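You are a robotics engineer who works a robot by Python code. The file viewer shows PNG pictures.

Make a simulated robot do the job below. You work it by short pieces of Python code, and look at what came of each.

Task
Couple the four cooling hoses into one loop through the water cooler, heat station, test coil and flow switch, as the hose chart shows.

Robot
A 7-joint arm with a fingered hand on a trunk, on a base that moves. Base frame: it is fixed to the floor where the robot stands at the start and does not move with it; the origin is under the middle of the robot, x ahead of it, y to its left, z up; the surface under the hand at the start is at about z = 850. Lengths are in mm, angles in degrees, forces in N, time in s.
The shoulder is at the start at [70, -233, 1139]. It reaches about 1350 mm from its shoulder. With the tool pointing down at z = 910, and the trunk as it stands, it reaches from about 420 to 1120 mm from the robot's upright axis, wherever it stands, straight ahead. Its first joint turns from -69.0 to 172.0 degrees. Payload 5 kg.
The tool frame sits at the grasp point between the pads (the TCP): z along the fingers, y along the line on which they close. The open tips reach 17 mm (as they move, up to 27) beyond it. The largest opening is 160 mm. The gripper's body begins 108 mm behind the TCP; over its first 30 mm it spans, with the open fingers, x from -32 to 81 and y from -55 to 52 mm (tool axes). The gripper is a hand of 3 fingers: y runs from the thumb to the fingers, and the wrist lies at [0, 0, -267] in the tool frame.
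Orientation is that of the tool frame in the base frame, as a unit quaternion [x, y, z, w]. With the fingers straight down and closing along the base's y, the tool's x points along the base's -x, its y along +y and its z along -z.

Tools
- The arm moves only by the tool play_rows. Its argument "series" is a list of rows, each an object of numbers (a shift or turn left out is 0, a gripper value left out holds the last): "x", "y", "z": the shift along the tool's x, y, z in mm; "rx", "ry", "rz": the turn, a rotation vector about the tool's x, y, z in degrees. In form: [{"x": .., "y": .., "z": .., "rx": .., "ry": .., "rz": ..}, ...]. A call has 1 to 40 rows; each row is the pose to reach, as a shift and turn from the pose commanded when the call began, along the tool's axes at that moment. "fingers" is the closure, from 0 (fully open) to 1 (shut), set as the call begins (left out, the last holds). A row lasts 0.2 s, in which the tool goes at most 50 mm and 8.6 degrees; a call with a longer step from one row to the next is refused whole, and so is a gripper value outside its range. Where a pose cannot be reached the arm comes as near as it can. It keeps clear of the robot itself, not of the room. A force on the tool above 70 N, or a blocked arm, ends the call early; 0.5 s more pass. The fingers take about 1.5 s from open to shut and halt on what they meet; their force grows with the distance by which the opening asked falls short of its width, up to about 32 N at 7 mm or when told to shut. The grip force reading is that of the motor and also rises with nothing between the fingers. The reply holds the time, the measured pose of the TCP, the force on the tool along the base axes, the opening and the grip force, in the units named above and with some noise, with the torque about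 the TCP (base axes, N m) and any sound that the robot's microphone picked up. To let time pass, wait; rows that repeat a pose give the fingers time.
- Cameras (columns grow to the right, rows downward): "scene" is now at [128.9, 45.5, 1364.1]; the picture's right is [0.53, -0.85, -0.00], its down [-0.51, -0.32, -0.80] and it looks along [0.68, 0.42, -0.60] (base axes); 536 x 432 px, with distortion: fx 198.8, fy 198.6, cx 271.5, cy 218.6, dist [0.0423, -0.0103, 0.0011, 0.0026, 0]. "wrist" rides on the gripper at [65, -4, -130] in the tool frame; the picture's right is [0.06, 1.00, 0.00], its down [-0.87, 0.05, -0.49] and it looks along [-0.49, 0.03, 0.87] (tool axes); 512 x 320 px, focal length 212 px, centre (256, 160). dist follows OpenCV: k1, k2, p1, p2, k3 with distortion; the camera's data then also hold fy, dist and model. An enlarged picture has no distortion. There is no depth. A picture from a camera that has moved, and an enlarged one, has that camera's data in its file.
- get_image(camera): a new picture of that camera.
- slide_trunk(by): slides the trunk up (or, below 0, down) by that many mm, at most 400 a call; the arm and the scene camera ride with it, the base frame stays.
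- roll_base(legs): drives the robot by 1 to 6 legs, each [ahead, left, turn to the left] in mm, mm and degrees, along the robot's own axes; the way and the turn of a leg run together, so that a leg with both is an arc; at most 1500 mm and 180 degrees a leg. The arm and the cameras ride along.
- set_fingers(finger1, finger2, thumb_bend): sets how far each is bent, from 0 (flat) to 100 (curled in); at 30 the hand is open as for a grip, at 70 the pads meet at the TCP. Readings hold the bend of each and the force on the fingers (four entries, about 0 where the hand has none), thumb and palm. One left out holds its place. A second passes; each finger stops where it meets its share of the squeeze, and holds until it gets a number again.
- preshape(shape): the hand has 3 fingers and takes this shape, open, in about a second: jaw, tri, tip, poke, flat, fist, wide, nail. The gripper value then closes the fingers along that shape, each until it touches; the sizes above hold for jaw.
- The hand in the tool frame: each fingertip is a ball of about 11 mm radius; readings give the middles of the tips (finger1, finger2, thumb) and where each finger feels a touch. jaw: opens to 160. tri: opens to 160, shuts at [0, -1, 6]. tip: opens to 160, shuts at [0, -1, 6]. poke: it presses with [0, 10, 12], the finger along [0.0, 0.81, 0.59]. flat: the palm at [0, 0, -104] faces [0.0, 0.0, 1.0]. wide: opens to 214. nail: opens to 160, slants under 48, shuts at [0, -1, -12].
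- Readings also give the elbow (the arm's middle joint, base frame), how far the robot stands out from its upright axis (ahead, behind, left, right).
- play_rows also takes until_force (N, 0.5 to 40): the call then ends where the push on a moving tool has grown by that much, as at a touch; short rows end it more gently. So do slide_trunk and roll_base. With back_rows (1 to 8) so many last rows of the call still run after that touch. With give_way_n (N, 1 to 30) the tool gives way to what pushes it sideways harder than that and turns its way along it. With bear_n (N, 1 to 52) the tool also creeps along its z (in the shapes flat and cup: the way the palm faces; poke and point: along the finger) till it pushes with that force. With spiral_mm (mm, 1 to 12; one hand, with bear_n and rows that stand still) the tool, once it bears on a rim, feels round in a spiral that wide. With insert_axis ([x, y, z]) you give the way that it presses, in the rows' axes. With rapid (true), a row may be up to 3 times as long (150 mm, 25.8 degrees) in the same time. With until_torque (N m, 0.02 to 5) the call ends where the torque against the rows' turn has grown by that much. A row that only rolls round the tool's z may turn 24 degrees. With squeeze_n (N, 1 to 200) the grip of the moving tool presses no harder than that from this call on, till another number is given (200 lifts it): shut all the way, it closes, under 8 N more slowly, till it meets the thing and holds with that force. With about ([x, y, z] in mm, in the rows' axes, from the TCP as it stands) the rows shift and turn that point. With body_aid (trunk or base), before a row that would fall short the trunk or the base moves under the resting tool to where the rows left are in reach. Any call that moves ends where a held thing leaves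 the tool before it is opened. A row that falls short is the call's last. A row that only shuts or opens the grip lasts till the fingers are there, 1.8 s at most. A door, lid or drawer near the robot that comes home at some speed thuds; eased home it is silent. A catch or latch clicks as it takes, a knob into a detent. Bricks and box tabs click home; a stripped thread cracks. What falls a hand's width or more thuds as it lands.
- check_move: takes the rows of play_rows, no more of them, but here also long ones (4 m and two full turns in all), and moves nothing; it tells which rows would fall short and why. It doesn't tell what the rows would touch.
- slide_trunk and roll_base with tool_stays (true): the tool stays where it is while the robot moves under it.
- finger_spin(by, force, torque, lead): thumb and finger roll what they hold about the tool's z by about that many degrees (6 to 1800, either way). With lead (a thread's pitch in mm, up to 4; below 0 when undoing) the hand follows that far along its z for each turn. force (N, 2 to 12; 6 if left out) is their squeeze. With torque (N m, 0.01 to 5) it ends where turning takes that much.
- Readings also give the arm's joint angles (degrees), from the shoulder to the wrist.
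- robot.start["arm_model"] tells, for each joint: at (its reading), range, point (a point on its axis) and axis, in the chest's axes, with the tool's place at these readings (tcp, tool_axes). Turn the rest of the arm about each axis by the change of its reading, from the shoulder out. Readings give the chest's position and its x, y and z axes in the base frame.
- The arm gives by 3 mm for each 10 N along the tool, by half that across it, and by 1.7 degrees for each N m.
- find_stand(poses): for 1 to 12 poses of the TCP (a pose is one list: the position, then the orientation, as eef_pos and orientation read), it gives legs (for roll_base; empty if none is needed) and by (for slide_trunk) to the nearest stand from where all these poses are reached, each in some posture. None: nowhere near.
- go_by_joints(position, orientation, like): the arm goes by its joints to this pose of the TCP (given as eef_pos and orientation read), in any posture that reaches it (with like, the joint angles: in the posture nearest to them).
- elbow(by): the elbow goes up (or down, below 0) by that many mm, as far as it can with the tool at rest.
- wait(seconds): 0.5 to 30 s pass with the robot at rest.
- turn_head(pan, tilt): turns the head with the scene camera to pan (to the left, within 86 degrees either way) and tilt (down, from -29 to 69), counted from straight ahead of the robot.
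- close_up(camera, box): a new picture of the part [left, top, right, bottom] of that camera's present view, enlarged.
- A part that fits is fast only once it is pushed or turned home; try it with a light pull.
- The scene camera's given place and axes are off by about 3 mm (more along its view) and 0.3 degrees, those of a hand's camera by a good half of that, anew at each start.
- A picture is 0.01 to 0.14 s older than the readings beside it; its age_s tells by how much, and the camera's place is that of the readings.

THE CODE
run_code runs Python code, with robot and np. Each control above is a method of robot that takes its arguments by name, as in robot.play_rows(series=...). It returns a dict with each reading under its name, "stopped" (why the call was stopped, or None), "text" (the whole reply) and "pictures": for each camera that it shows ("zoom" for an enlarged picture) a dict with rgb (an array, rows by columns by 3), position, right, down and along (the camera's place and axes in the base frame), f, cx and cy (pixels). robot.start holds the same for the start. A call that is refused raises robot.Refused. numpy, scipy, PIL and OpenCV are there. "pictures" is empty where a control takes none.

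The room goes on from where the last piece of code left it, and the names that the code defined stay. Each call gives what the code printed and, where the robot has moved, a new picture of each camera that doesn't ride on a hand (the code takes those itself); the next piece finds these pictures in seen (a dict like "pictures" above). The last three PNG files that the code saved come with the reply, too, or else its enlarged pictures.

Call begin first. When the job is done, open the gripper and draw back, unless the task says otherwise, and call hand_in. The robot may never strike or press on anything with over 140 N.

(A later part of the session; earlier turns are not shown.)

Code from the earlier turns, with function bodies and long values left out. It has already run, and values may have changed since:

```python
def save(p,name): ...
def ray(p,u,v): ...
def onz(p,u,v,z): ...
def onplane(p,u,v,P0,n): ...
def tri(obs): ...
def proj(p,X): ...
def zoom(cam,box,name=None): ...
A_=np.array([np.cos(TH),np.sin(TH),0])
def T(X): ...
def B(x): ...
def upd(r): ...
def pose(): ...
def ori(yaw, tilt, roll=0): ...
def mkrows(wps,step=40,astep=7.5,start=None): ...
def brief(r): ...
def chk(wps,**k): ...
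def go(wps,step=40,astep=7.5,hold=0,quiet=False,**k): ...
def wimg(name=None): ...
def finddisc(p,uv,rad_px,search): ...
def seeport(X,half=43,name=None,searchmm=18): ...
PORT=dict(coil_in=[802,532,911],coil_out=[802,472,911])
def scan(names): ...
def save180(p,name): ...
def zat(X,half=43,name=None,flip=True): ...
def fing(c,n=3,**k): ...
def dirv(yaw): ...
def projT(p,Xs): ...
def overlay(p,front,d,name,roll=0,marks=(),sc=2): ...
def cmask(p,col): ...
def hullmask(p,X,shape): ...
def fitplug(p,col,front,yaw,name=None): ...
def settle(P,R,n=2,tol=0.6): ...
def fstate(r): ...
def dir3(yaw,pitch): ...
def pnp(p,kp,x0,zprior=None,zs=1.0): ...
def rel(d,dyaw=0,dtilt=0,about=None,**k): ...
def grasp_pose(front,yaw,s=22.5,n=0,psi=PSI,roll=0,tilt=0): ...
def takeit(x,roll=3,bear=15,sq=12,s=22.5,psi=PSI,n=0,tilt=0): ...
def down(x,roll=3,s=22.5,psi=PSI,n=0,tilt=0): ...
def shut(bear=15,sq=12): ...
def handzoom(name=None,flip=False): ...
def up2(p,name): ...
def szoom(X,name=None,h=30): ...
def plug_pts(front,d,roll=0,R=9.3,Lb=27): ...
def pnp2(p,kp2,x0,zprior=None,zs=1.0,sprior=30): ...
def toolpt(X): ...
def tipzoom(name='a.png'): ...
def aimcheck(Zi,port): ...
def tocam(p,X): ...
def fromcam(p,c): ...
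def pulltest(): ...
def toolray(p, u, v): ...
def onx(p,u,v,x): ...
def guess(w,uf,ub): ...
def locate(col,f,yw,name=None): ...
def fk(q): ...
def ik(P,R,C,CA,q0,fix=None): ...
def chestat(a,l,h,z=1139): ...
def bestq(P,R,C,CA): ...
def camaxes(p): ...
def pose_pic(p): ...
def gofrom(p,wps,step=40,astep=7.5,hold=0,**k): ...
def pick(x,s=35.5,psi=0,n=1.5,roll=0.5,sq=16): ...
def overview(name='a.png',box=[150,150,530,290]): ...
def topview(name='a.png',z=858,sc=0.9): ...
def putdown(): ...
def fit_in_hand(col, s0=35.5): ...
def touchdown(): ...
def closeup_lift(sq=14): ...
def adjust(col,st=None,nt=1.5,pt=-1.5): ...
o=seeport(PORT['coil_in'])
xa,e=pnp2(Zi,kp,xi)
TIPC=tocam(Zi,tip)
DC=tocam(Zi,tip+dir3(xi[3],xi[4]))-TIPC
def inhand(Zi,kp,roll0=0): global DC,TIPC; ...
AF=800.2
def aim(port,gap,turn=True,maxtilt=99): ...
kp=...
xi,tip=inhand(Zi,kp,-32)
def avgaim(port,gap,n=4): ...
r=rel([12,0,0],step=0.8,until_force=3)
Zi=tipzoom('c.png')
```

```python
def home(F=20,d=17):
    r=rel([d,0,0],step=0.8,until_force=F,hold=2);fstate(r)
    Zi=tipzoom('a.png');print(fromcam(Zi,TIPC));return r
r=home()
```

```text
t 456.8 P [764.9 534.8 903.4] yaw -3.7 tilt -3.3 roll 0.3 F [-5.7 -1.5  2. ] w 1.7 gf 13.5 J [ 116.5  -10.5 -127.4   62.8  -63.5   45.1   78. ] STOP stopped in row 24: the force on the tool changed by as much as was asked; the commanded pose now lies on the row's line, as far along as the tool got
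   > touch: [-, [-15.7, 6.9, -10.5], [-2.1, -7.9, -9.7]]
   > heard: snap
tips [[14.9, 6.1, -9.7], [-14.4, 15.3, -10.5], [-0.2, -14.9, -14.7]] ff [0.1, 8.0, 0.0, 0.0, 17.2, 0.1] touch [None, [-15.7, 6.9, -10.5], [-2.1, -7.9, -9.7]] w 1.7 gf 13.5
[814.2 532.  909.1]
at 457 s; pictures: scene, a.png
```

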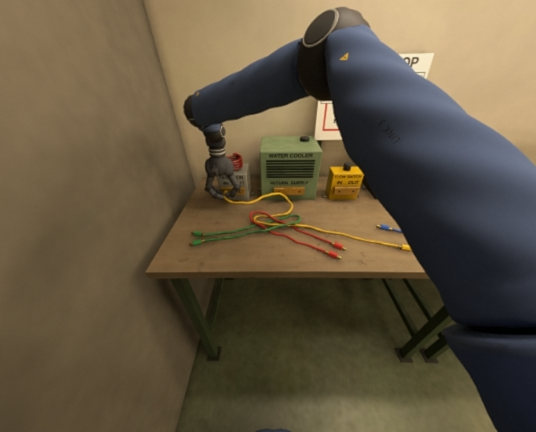

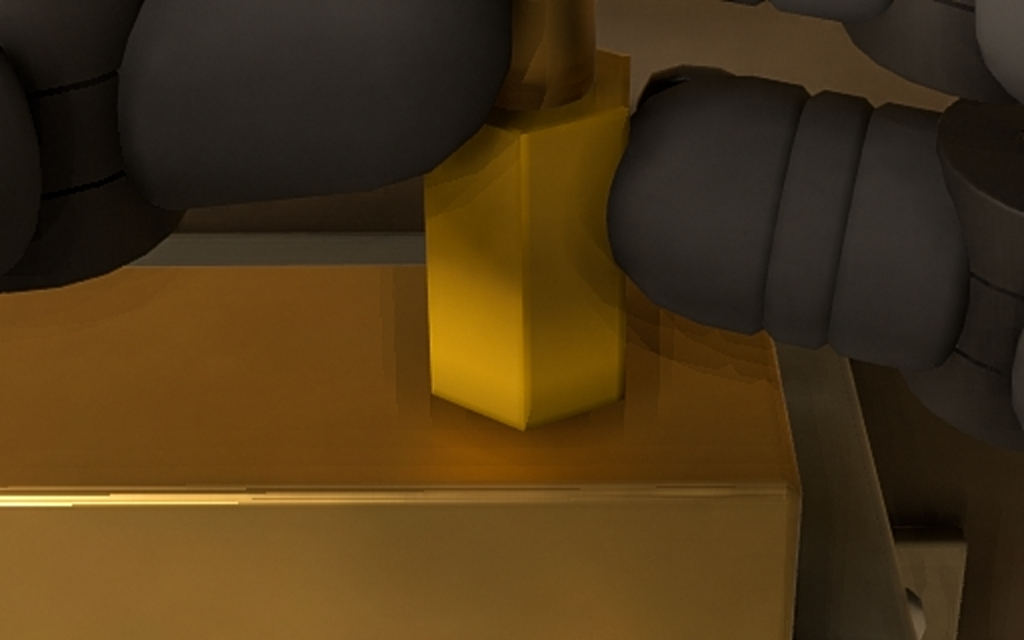

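```python
def letgo(c=0.81,side=0):
    r=pulltest();Zi=tipzoom('c.png')
    r=rel([1.5,0,0],step=0.5,hold=1,quiet=True)
    r=fing(c,5,squeeze_n=5);brief(r)
    r=rel([-3,side,25],step=4,until_force=6)
    r=rel([-15,0,50],step=12,hold=1)
    return r
r=letgo()
r=go([(B([660,400,1060]),ori(0,0)),(B([560,0,1030]),ori(-60,0)),(B([522,-100,915]),ori(-102,0))],hold=2)
y2=locate('yellow',[512,-135],-102,'a.png')
topview('b.png')
```

```text
f0 [ 1.1 -1.4  1.5] [764.5 534.8 903.6]
f1 [ 6.9  0.3 -0.1] [764.3 534.7 903.7]
t 463.0 P [764.  535.8 902.9] yaw -3.7 tilt -3.7 roll 0.2 F [ 0.4  0.  -0.4] w 29.5 gf 0.2 J [ 116.6  -10.4 -127.1   63.   -63.6   45.1   78.1]  
t 464.8 P [761.1 534.8 927.8] yaw -3.7 tilt -3.7 roll 0.3 F [ 0.5  0.  -0.8] w 29.5 gf 0.1 J [ 118.2  -10.2 -126.6   63.1  -64.9   46.3   77.4]  
t 466.2 P [746.6 535.2 978. ] yaw -3.7 tilt -3.5 roll 0.3 F [ 0.5 -0.7 -0.2] w 29.5 gf 0.0 J [ 121.6   -9.5 -124.8   64.5  -67.4   48.2   76.8]  
t 471.1 P [521.7 -99.2 915.9] yaw -101.8 tilt 0.1 roll 0.1 F [-0.7 -0.2 -0.2] w 29.5 gf 0.0 J [ 136.9   59.2 -133.5  119.8  -78.1   18.   155.5]  
yellow [ 506.6 -136.1 -104.2]
at 471 s; pictures: scene, c.png, a.png, b.png
```

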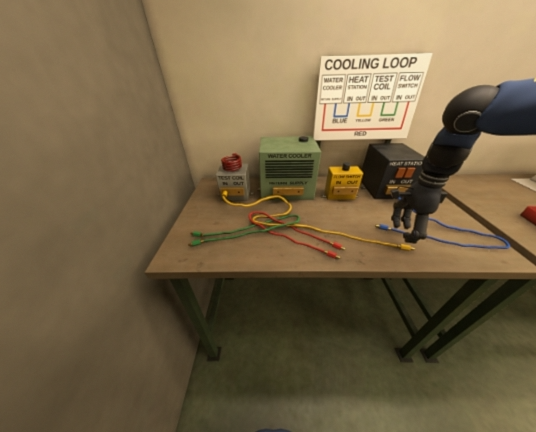

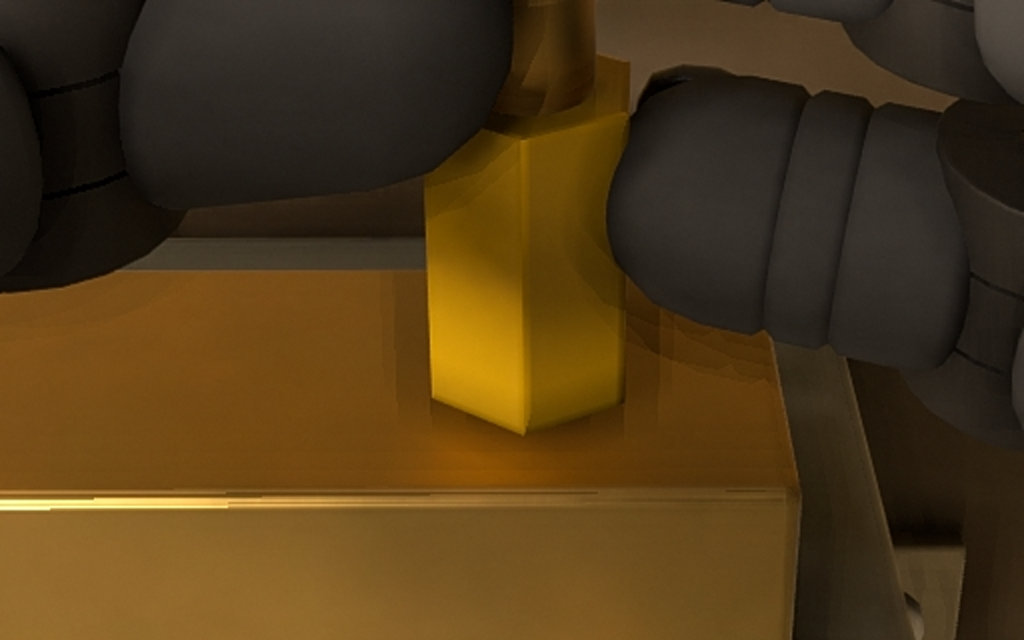

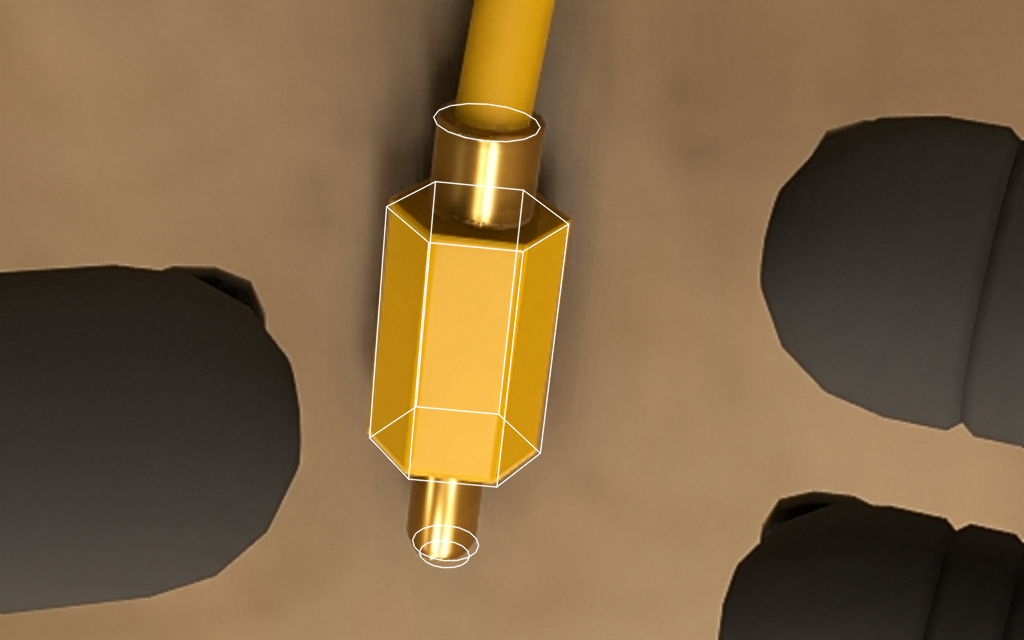

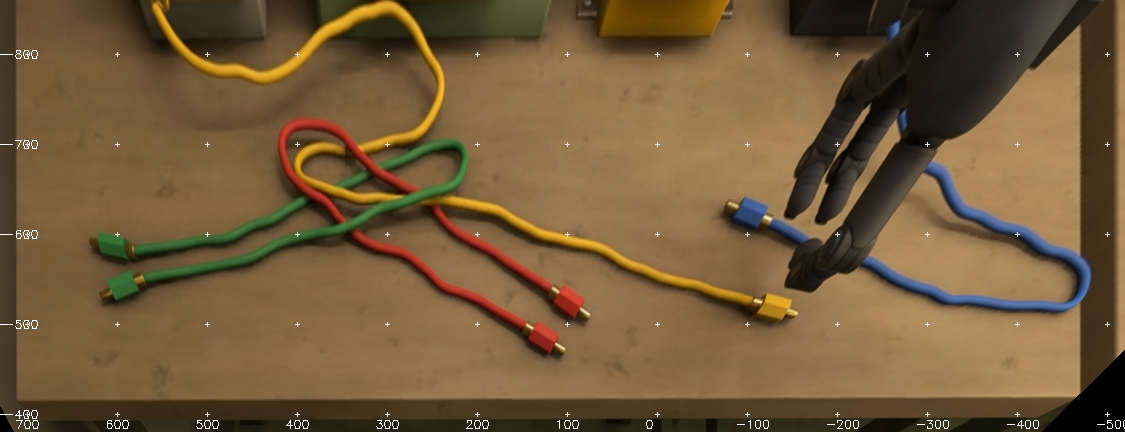

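```python
def pick(x,col,sq=14,psi=-1.5):
    p=wimg()
    G,RG=grasp_pose(x[:2],x[2],roll=0.5,s=34.5,psi=psi,n=1.5)
    r=gofrom(p,[(B(G+[0,0,885]),RG),(B(G+[0,0,856]),RG)],step=8,hold=2,until_force=4)
    if r['stopped'] : fstate(r); raise RuntimeError('touched early')
    touchdown(); adjust(col,pt=psi)
    return closeup_lift(sq)
r=pick(y2,'yellow')
r=go([(B([540,-105,920]),ori(-100,0)),(B([640,-130,965]),ori(-80,0))],step=8,astep=2,hold=1);fstate(r)
topview('b.png')
r=go([(B([680,-190,965]),ori(-55,0))],step=5,astep=2,hold=2);fstate(r);print(r['mean force'])
topview('c.png')
```

```text
t 474.1 P [ 517.4 -104.2  856.3] yaw -105.7 tilt -0.1 roll 0.3 F [-0.7  0.4  0.6] w 29.5 gf 0.1 J [ 132.3   60.9 -134.9  120.7  -74.4   12.5  159.7]  
t 476.4 P [ 518.  -106.1  847.6] yaw -105.7 tilt -0.1 roll 0.3 F [-0.1 -1.   5.4] w 30.7 gf 0.1 J [ 131.4   60.9 -134.9  120.6  -74.    11.9  159.7]  
   > touch: [-, [-17.2, 19.1, -1.2], [0.9, -27.8, -2.0]]
in hand: s 31.7 n 1.9 psi -1.8
t 480.1 P [ 519.  -101.   848.6] yaw -105.9 tilt -0.1 roll 0.5 F [-0.2  0.2  2.8] w 30.4 gf 0.1 J [ 131.1   60.7 -134.4  120.7  -74.    11.9  160.1]  
   > touch: [-, [-17.3, 19.3, -1.4], [0.4, -27.0, -2.3]]
in hand: s 35.5 n 1.6 psi -1.3
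tips [[14.7, 7.0, -11.8], [-15.6, 15.6, -12.5], [-0.1, -20.4, -12.6]] ff [2.1, 1.4, 0.0, 0.0, 5.4, 0.1] touch [[14.7, 7.1, -0.6], [-15.5, 7.3, -9.6], [0.7, -14.0, -6.6]] w 7.6 gf 4.7
t 484.6 P [ 520.  -102.5  859.3] yaw -105.9 tilt -0.1 roll 0.3 F [-0.1  0.3 -0.4] w 6.3 gf 5.1 J [ 131.7   60.8 -133.8  120.6  -74.9   12.6  160. ]  
   > touch: [-, [-15.8, 7.4, -7.9], [-0.7, -9.8, -10.1]]
tips [[15.3, 8.3, -11.5], [-15.2, 14.6, -11.9], [0.4, -18.9, -13.0]] ff [0.1, 1.2, 0.0, 0.0, 3.0, 0.1] touch [None, [-15.8, 7.4, -7.9], [-0.7, -9.8, -10.1]] w 6.3 gf 5.1
tips [[15.4, 7.6, -11.1], [-15.2, 13.8, -12.0], [-0.2, -16.9, -12.6]] ff [0.1, 5.2, 0.1, 0.0, 9.8, 0.0] touch [None, [-15.1, 6.1, -9.3], [-0.9, -9.1, -10.4]] w 3.4 gf 13.9
t 493.2 P [ 638.1 -127.8  964.5] yaw -80.2 tilt 0.2 roll -0.1 F [-0.8  1.  -0.1] w 3.5 gf 6.4 J [ 134.5   50.6 -133.7  100.6  -78.7   24.4  122.2]  
   > touch: [-, [-15.7, 6.2, -8.3], [-1.7, -10.1, -9.7]]
tips [[15.3, 8.2, -9.7], [-15.2, 13.8, -12.0], [0.3, -18.6, -12.4]] ff [0.0, 3.0, 0.1, 0.0, 6.3, 0.0] touch [None, [-15.7, 6.2, -8.3], [-1.7, -10.1, -9.7]] w 3.5 gf 6.4
t 497.3 P [ 681.1 -191.2  964.2] yaw -54.7 tilt 0.1 roll 0.1 F [ 0.3 -0.2 -0.9] w 3.0 gf 6.1 J [ 134.    49.  -138.3   90.7  -77.2   26.5   87.6]  
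   > touch: [-, [-14.9, 6.5, -8.2], [-2.6, -8.9, -10.2]]
tips [[15.3, 8.2, -9.7], [-15.2, 13.8, -12.0], [0.3, -18.6, -12.4]] ff [0.0, 2.4, 0.0, 0.1, 5.8, 0.1] touch [None, [-14.9, 6.5, -8.2], [-2.6, -8.9, -10.2]] w 3.0 gf 6.1
[0.01, 0.43, -0.44]
at 497 s; pictures: scene, a.png, b.png, c.png
```

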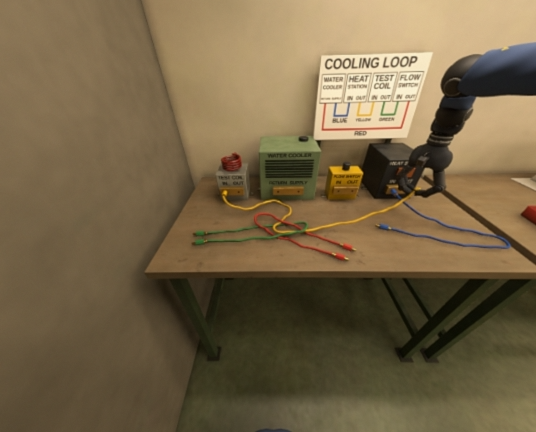

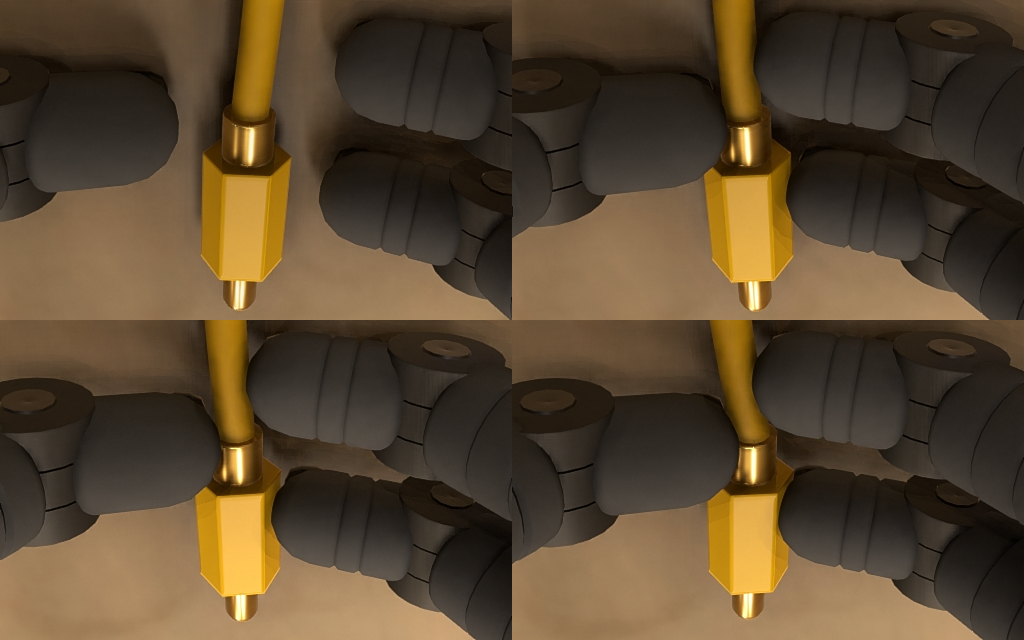

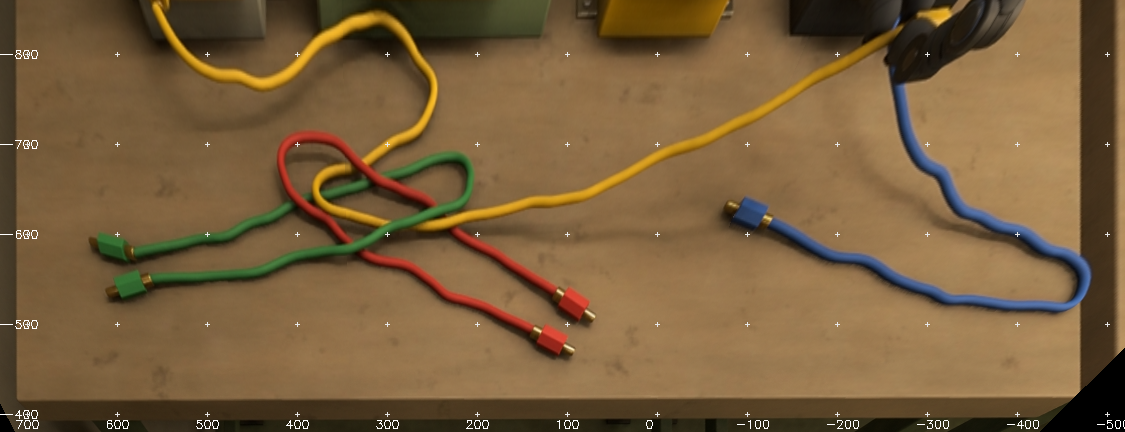

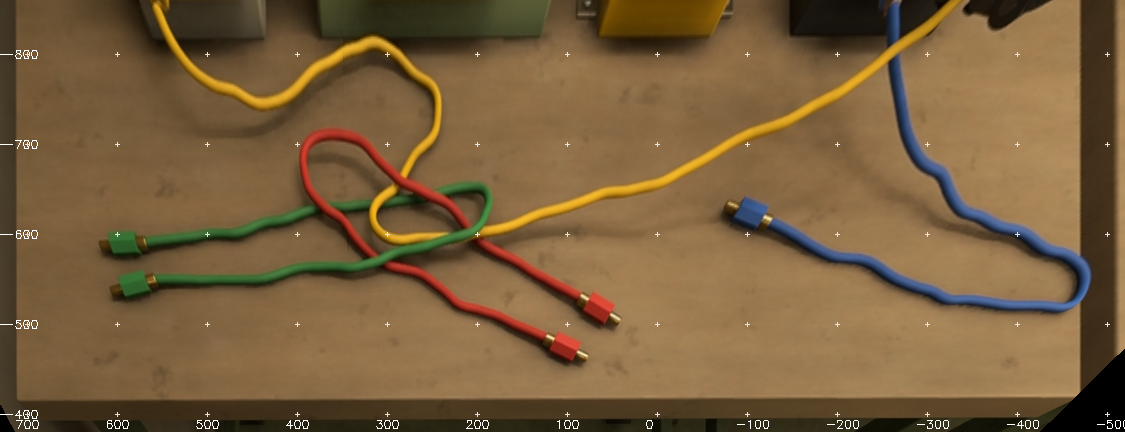

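```python
r=go([(B([700,-255,950]),ori(-20,0)),(B([722,-259,903]),ori(0,0))],step=5,astep=2,hold=2);fstate(r);print(r['mean force'])
topview('b.png')
Zi=tipzoom('a.png')
```

```text
t 503.6 P [ 720.6 -258.6  903.7] yaw 0.1 tilt -0.1 roll 0.1 F [0.1 1.4 0.3] w 1.5 gf 14.3 J [ 127.6   48.5 -140.9   80.6  -73.1   26.7   25.3]  
   > touch: [-, [-14.5, 4.9, -8.1], [-1.8, -8.4, -8.2]]
tips [[15.5, 8.1, -9.1], [-15.2, 12.9, -12.8], [-0.6, -17.6, -12.4]] ff [0.0, 5.5, 0.1, 0.0, 10.7, 0.0] touch [None, [-14.5, 4.9, -8.1], [-1.8, -8.4, -8.2]] w 1.5 gf 14.3
[0.26, 0.69, -0.46]
at 504 s; pictures: scene, b.png, a.png
```

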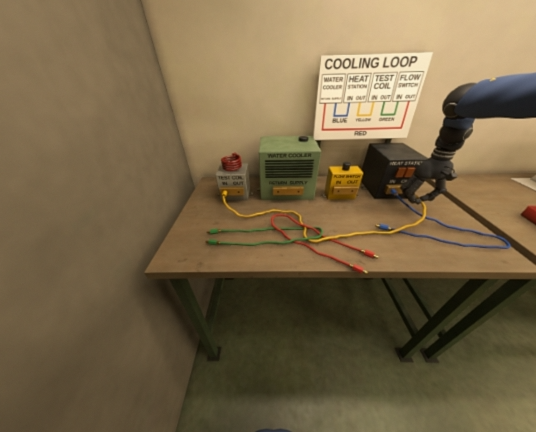

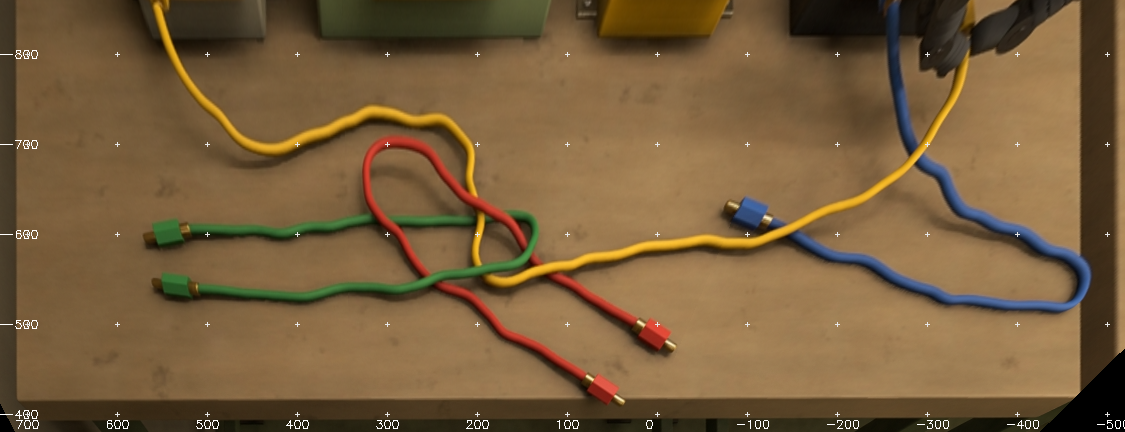

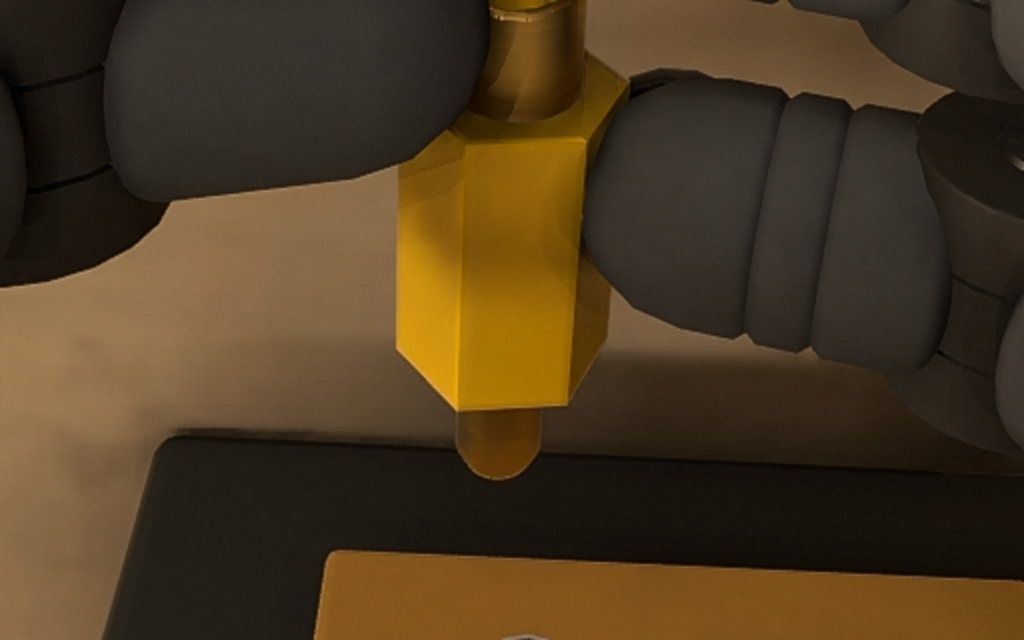

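```python
kp={('b',2):(465,142),('b',1):(585,139),('b',0):(629,82),('f',2):(457,410),('f',1):(568,405),('f',0):(606,338),('f',3):(397,347),('t',4):(498,480)}
xi,tip=inhand(Zi,kp,-7)
r=aim('h_out',9)
Zi=tipzoom('a.png')
szoom([430,50,858],'b.png',h=25);
```

```text
[ 756.5 -261.8  909.9    0.7   -1.8   -7.1] 0.47 tip [ 770.4 -261.6  909.5] grip dz 5.6
[ 754.8 -261.8  911.8    0.8   -2.8   -7.1] 0.91 tip [ 768.8 -261.6  911.1] grip dz 8.1
hole [ 800.2 -257.4  908. ] tip [ 769.9 -261.6  910. ] yaw 0.7 pitch -2.1 move [21.3  4.2 -1.4]
t 505.3 P [ 741.6 -254.   901.7] yaw -0.8 tilt 2.0 roll 0.1 F [-0.1 -0.1 -0.5] w 1.5 gf 14.7 J [ 124.5   48.8 -136.2   78.7  -73.8   23.8   25.8]  
   > touch: [-, [-15.0, 4.6, -8.0], [-1.2, -8.5, -8.8]]
at 505 s; pictures: scene, a.png, b.png
```

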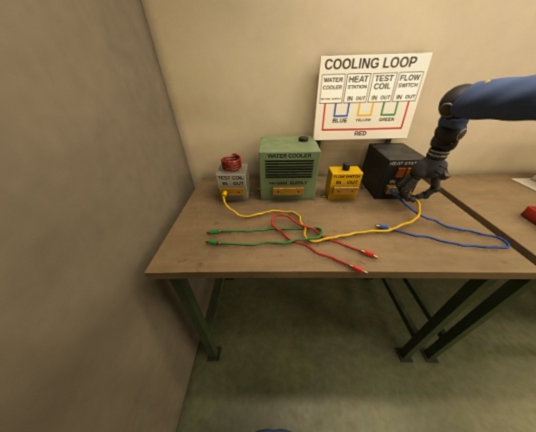

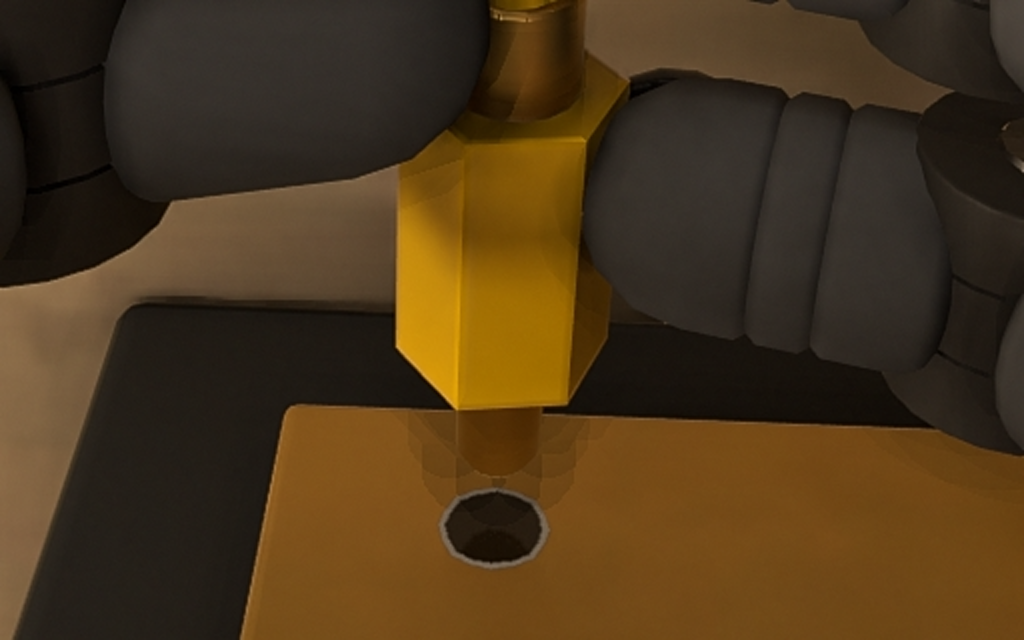

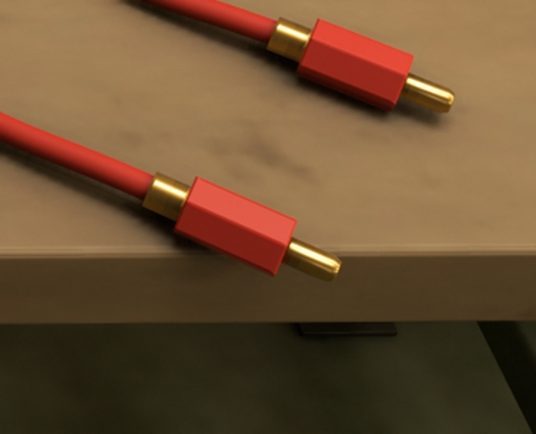

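```python
r=avgaim('h_out',3)
r=rel([12,0,0],step=0.8,until_force=3);fstate(r)
Zi=tipzoom('a.png');print(fromcam(Zi,TIPC))
szoom([430,50,858],'b.png',h=25);
```

```text
[ 800.2 -258.7  907.9] [ 791.5 -258.5  908. ]
[ 800.2 -258.5  907.7] [ 791.5 -258.3  907.7]
[ 800.2 -258.   908.7] [ 791.6 -257.9  908.3]
[ 800.2 -258.4  908.3] [ 792.2 -258.3  907.8]
mean hole [ 800.2 -258.4  908.1] move [ 5.5 -0.2  0.7]
t 510.0 P [ 749.3 -254.2  901.2] yaw -0.8 tilt 2.0 roll 0.1 F [0.1 0.3 0. ] w 1.4 gf 13.9 J [ 124.    48.3 -135.9   77.6  -74.    24.2   25.2]  
   > touch: [-, [-14.8, 5.4, -8.0], [-1.7, -8.6, -8.7]]
t 512.1 P [ 752.2 -252.7  902.1] yaw -0.8 tilt 2.1 roll -0.0 F [-0.8  0.9  0.5] w 1.3 gf 13.8 J [ 123.7   47.9 -135.7   76.9  -73.9   24.3   25. ] STOP stopped in row 8: the force on the tool changed by as much as was asked; the commanded pose now lies on the row's line, as far along as the tool got
   > touch: [-, [-14.9, 5.3, -9.0], [-2.8, -9.6, -8.9]]
tips [[15.5, 8.1, -9.1], [-15.2, 12.9, -12.8], [-0.3, -17.2, -12.8]] ff [0.0, 5.9, 0.0, 0.0, 11.8, 0.0] touch [None, [-14.9, 5.3, -9.0], [-2.8, -9.6, -8.9]] w 1.3 gf 13.8
[ 801.7 -257.2  909.5]
at 512 s; pictures: scene, a.png, b.png
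```

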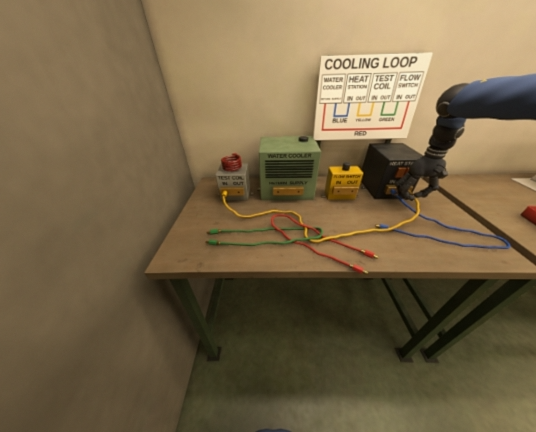

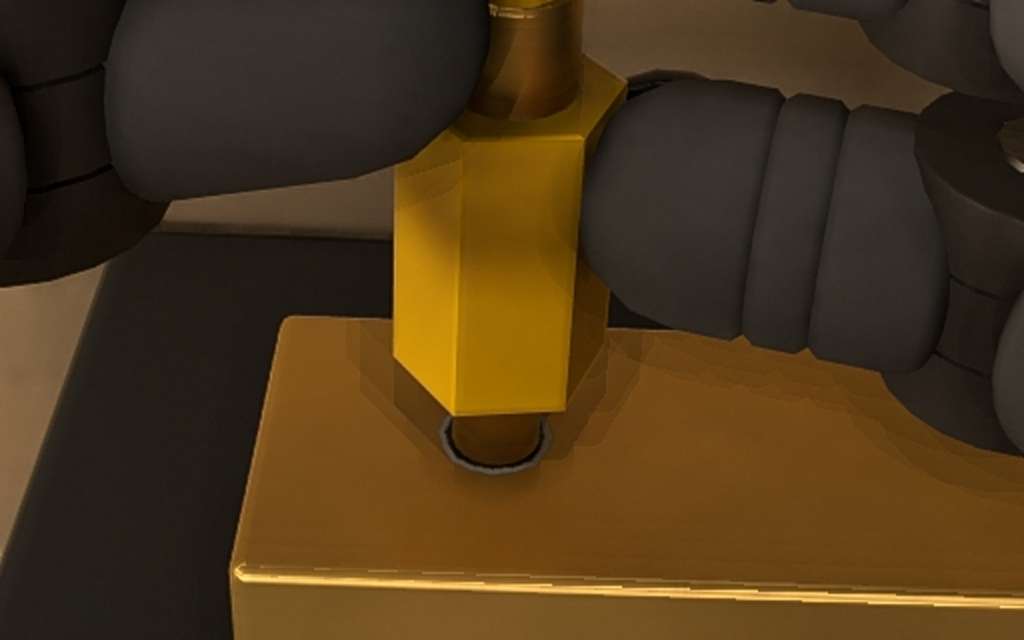

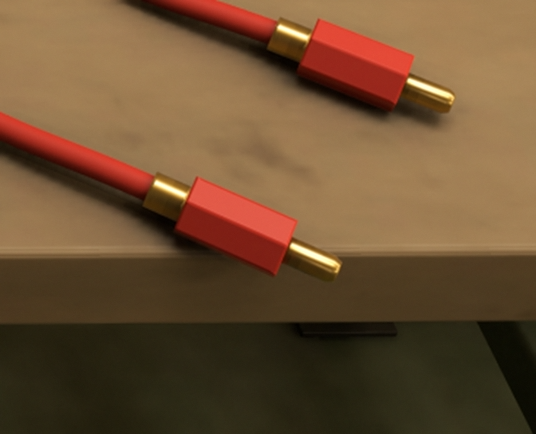

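```python
r=rel([0,0,0.6],hold=1,quiet=True)
r=home(d=19)
```

```text
t 517.5 P [ 763.  -254.   902.1] yaw -0.8 tilt 2.2 roll -0.2 F [-5.9  1.   0.5] w 1.3 gf 13.8 J [ 122.7   46.9 -135.4   74.8  -74.    24.8   24.2] STOP stopped in row 23: the force on the tool changed by as much as was asked; the commanded pose now lies on the row's line, as far along as the tool got
   > touch: [-, [-15.0, 5.5, -9.1], [-3.9, -9.6, -9.1]]
   > heard: snap
tips [[15.5, 8.1, -9.1], [-15.2, 12.9, -12.8], [0.8, -17.3, -13.3]] ff [0.1, 6.7, 0.0, 0.0, 13.0, 0.0] touch [None, [-15.0, 5.5, -9.1], [-3.9, -9.6, -9.1]] w 1.3 gf 13.8
[ 812.5 -258.7  910. ]
at 518 s; pictures: scene, a.png
```

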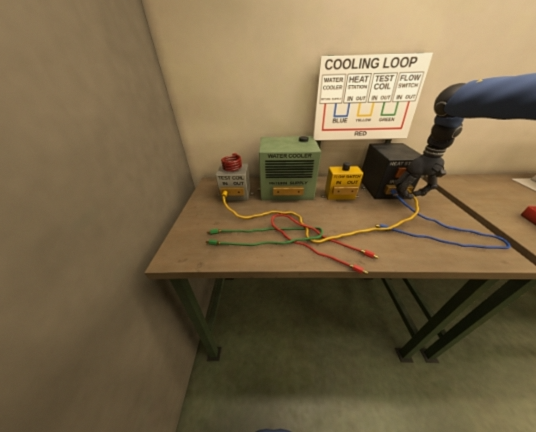

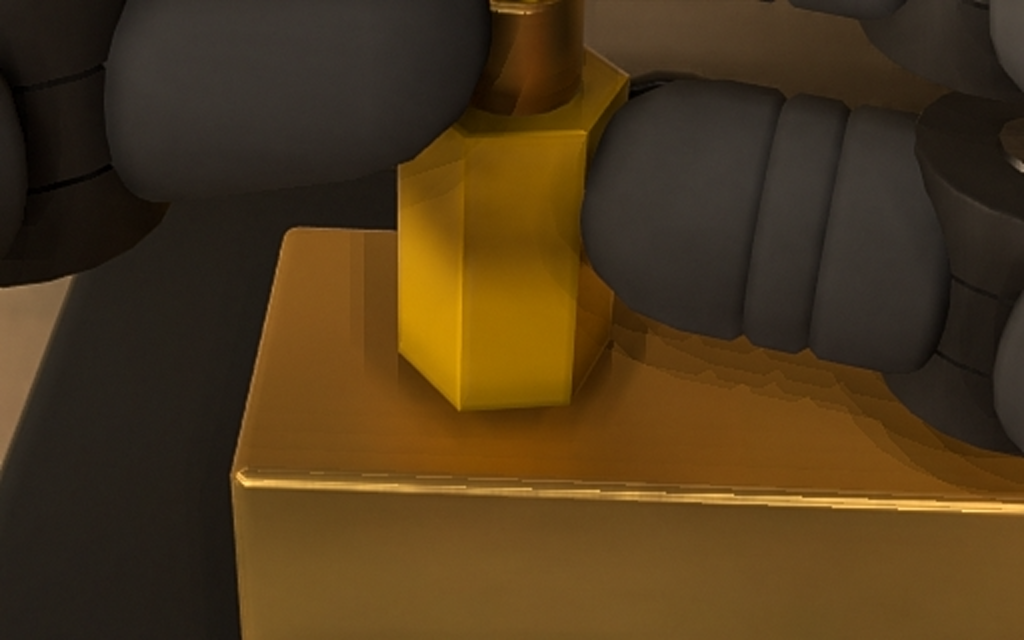

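```python
r=letgo(0.875,side=-1)
r=upd(robot.preshape(shape='jaw'))
r=go([(B([640,-150,1020]),ori(-40,0)),(B([500,60,960]),ori(-80,0))],hold=2)
w=wimg();up2(w,'a.png');topview('b.png')
```

```text
f0 [ 1.6 -0.7  1.6] [ 762.7 -254.3  903.6]
f1 [ 3.5 -0.3  0.5] [ 762.6 -254.4  903.7]
t 523.2 P [ 763.5 -254.1  903.5] yaw -0.8 tilt 2.0 roll 0.1 F [-0.7 -3.9  1.3] w 20.4 gf 0.1 J [ 122.8   47.  -135.3   74.6  -74.1   25.2   23.9]  
   > touch: [-, [-15.1, 54.5, -12.0], -]
t 525.0 P [ 759.9 -253.9  927.3] yaw -0.6 tilt 2.0 roll -0.0 F [-0.9 -0.2  0. ] w 21.1 gf 0.0 J [ 124.4   46.8 -135.1   74.6  -76.1   25.6   23.1]  
t 526.7 P [ 745.  -254.6  976.7] yaw -0.6 tilt 2.0 roll -0.0 F [ 0.6 -0.2  0.2] w 21.1 gf 0.0 J [ 128.7   47.  -135.6   75.7  -79.7   27.    22.2]  
t 531.0 P [501.1  58.3 962.1] yaw -80.3 tilt 0.1 roll -0.1 F [ 0.7 -0.2 -0.5] w 159.5 gf 0.1 J [ 136.2   46.5 -125.6  126.3  -72.5   24.2  154.1]
at 531 s; pictures: scene, c.png, a.png, b.png
```

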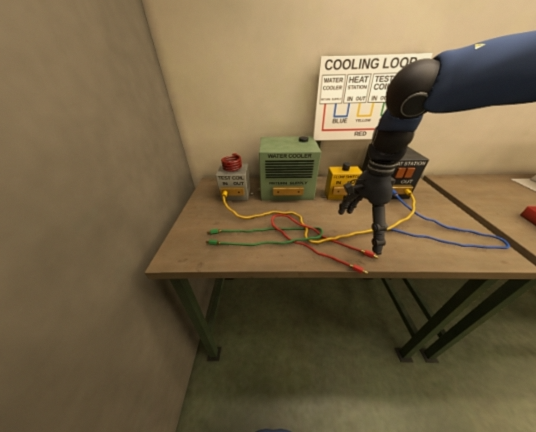

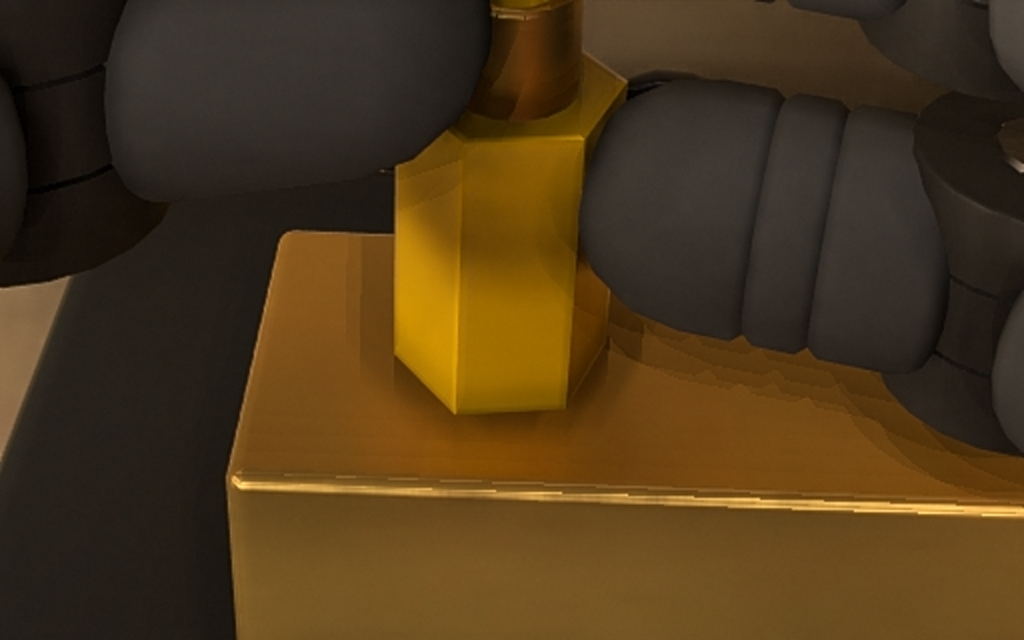

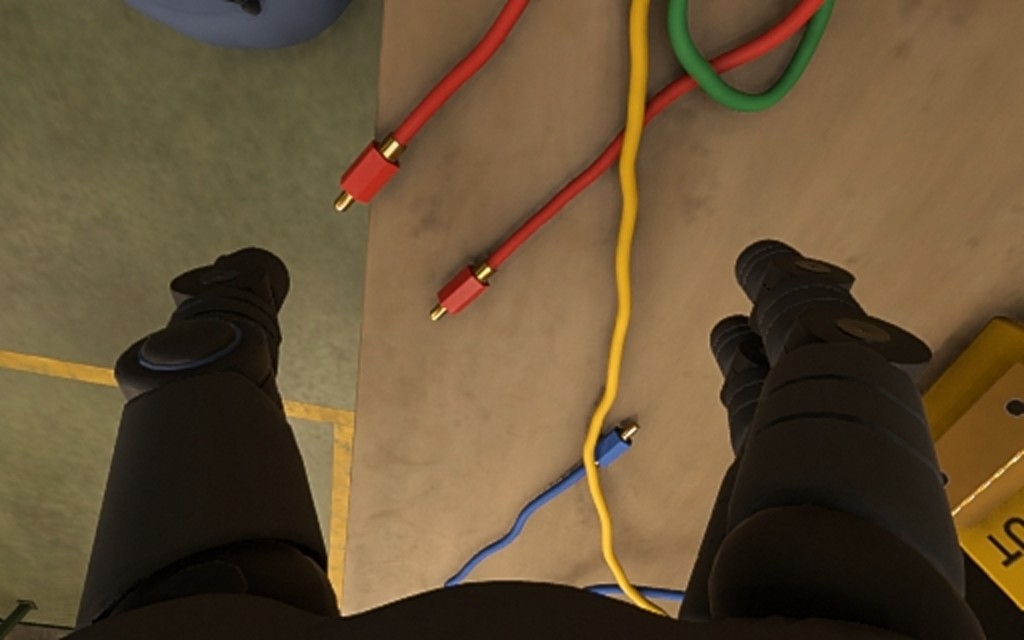

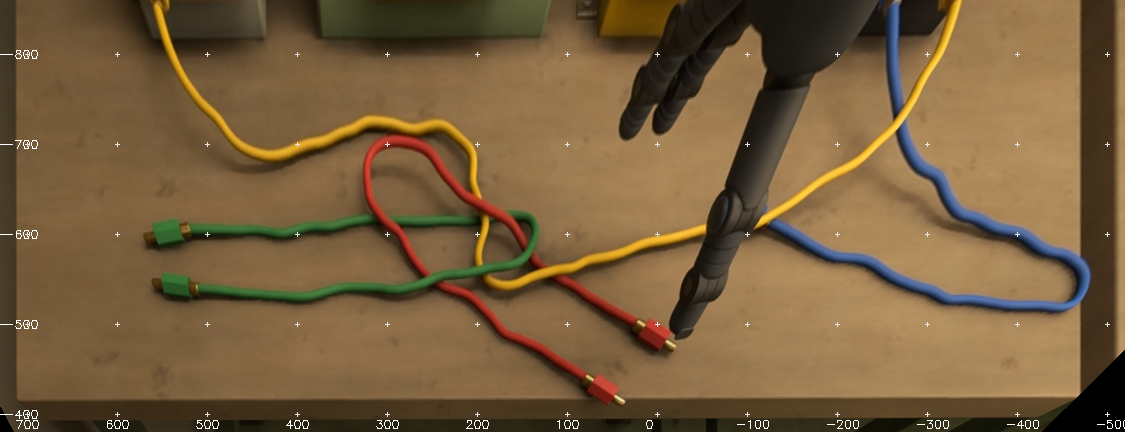

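```python
r2=locate('red',*guess(w,(353,190),(384,158)))
r1=locate('red',*guess(w,(447,305),(476,277)))
r=fing(0.74,3)
c2=np.array([r2[0],r2[1],0])-dirv(r2[2])*20
RG=ori(r2[2]+180,0)
wp=[(B([480,60,960]),ori(-10,0)),(B(c2+[0,0,930]),RG)]
r=go(wp,hold=2)
w=wimg();up2(w,'a.png')
r=gofrom(w,[(B(c2+[0,0,895]),RG),(B(c2+[0,0,870.5]),RG)],step=6,hold=1,until_force=4);fstate(r)
r=rel([62,-28,0],dyaw=14,step=5,hold=1,until_force=6);fstate(r)
r=rel([-8,3,0],quiet=True)
r=rel([0,0,70],step=15,hold=2)
w=wimg();up2(w,'b.png')
```

```text
red [ 414.7   52.3 -124. ]
red [ 473.8   -3.1 -124.6]
t 538.2 P [425.8  70.2 929.7] yaw 56.3 tilt 0.2 roll 0.1 F [ 0.1 -0.8 -0.5] w 40.7 gf 0.0 J [ 138.8   47.7 -128.8  137.2  -67.4   20.7   26.5]  
t 541.0 P [426.9  69.6 869.6] yaw 55.8 tilt -0.2 roll -0.0 F [-0.4  0.  -1.1] w 40.7 gf 0.0 J [ 130.5   48.3 -127.3  137.5  -68.1   13.5   27.6]  
tips [[15.2, 30.3, 7.8], [-14.7, 31.2, 6.8], [0.3, -32.5, 5.7]] ff [0.1, 0.0, 0.0, 0.1, 0.0, 0.1] touch None w 40.7 gf 0.0
t 544.2 P [488.6  42.1 869.8] yaw 69.6 tilt 0.0 roll 0.0 F [-1.1 -1.3  0.1] w 41.1 gf 0.1 J [ 129.7   48.8 -129.1  129.2  -68.9   14.4    4.8]  
tips [[15.2, 30.3, 7.8], [-14.7, 31.2, 6.8], [0.1, -32.5, 4.4]] ff [0.3, 0.0, 0.1, 0.0, 0.0, 0.0] touch None w 41.1 gf 0.1
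t 546.5 P [479.9  44.2 939.2] yaw 69.3 tilt -0.2 roll -0.2 F [0.1 0.7 0.2] w 41.1 gf 0.0 J [ 136.2   48.9 -127.   129.6  -72.1   21.7    5. ]
at 547 s; pictures: scene, a.png, b.png
```

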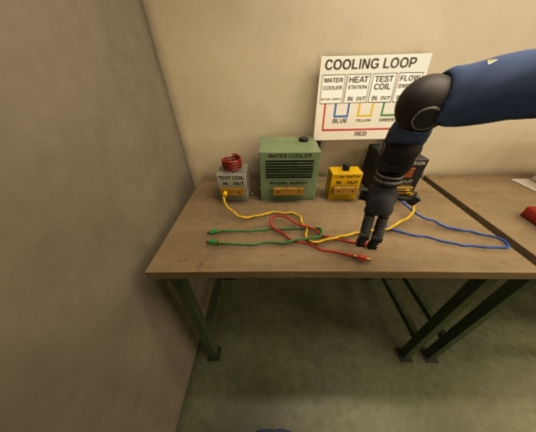

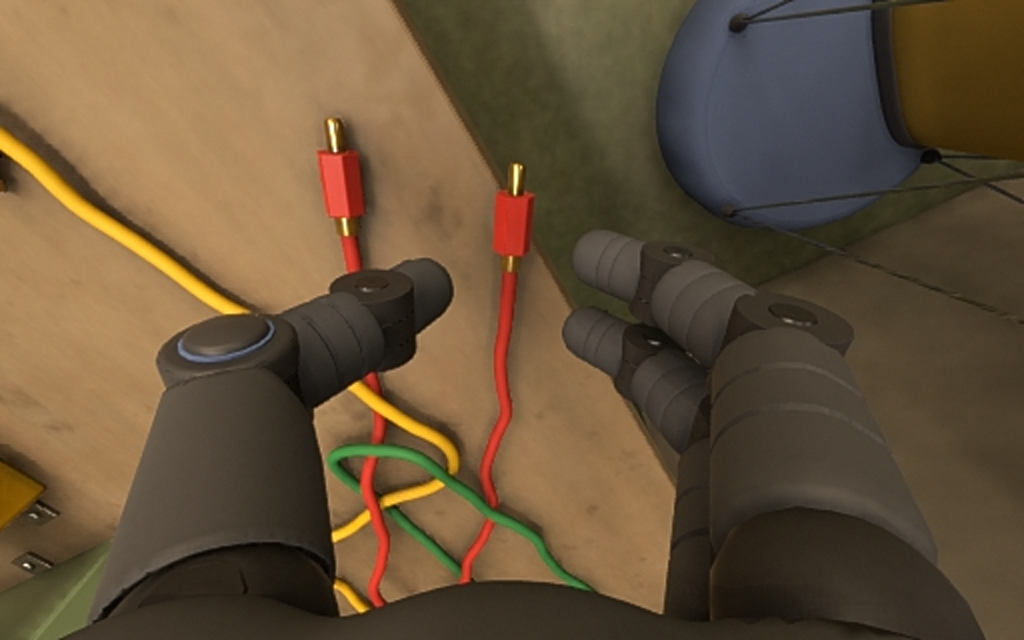

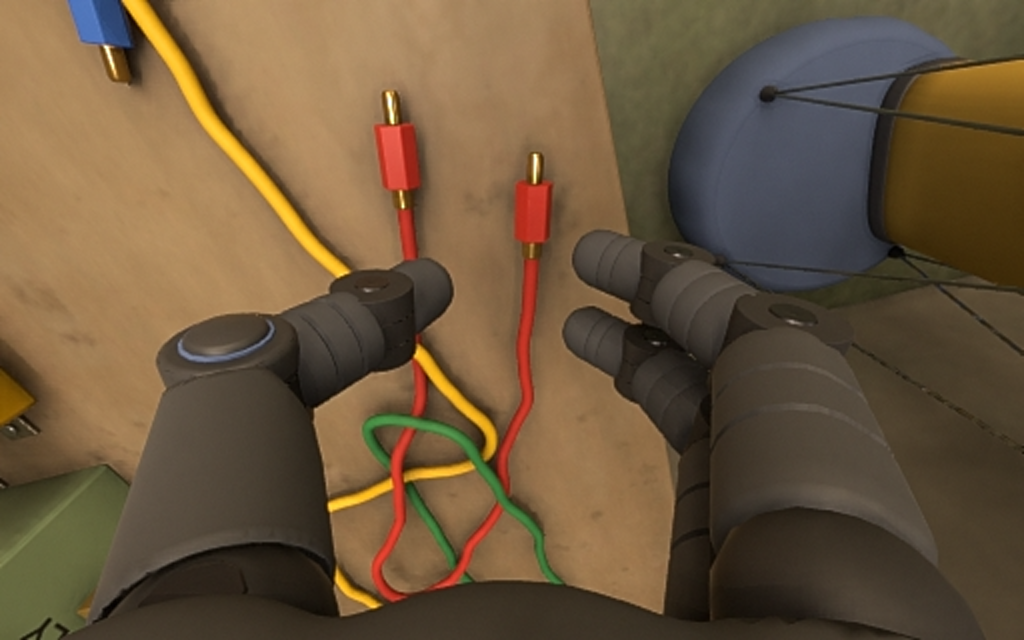

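```python
f,yw=guess(w,(395,128),(401,180));r1=locate('red',f,yw)
f,yw=guess(w,(534,186),(532,240));r2=locate('red',f,yw)
c1=np.array([r1[0],r1[1],0])-dirv(r1[2])*15
RG=ori(r1[2]+180,0,-8)
r=go([(B(c1+[0,0,905]),RG),(B(c1+[0,0,874.5]),RG)],step=8,hold=1,until_force=4);fstate(r)
r=rel([60,-15,0],dyaw=15,step=5,hold=1,until_force=6);fstate(r)
r=rel([-8,2,0],quiet=True)
r=rel([0,0,70],step=15,hold=1)
r=go([(B([570,-40,960]),ori(85,0))],hold=2)
w=wimg();up2(w,'a.png')
```

```text
red [ 518.   -17.2 -106.1]
red [ 463.9   26.  -107.7]
t 551.0 P [522.9  -2.1 873.5] yaw 74.4 tilt 0.1 roll -7.6 F [ 1.1 -0.4 -0.6] w 41.1 gf 0.0 J [ 132.1   52.  -132.   128.5  -69.     7.    -4.5]  
tips [[15.2, 30.3, 7.8], [-14.7, 31.2, 6.8], [-0.4, -32.9, 5.4]] ff [0.0, 0.0, 0.1, 0.0, 0.0, 0.1] touch None w 41.1 gf 0.0
t 554.0 P [584.4 -17.2 875.7] yaw 89.2 tilt 0.1 roll -7.9 F [-0.5  0.4 -0.5] w 41.1 gf 0.0 J [ 128.    52.5 -128.9  120.1  -69.2    8.1  -26.3]  
   > touch: [-, [-11.8, 24.0, 12.0], -]
tips [[15.2, 30.3, 7.8], [-14.9, 32.4, 6.6], [-0.4, -32.9, 5.4]] ff [0.0, 0.5, 0.1, 0.0, 0.0, 0.0] touch [None, [-11.8, 24.0, 12.0], None] w 41.1 gf 0.0
t 556.6 P [574.7 -13.9 946.2] yaw 89.2 tilt -0.0 roll -8.0 F [1.4 0.2 1.1] w 41.1 gf 0.0 J [ 133.3   52.7 -126.2  120.4  -73.8   13.8  -26.1]  
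t 557.4 P [572.1 -39.8 960.4] yaw 85.0 tilt 0.0 roll 0.2 F [ 1.  -0.6  0.4] w 41.1 gf 0.0 J [ 134.2   51.1 -128.1  114.   -78.1   23.   -28.6]
at 557 s; pictures: scene, a.png
```

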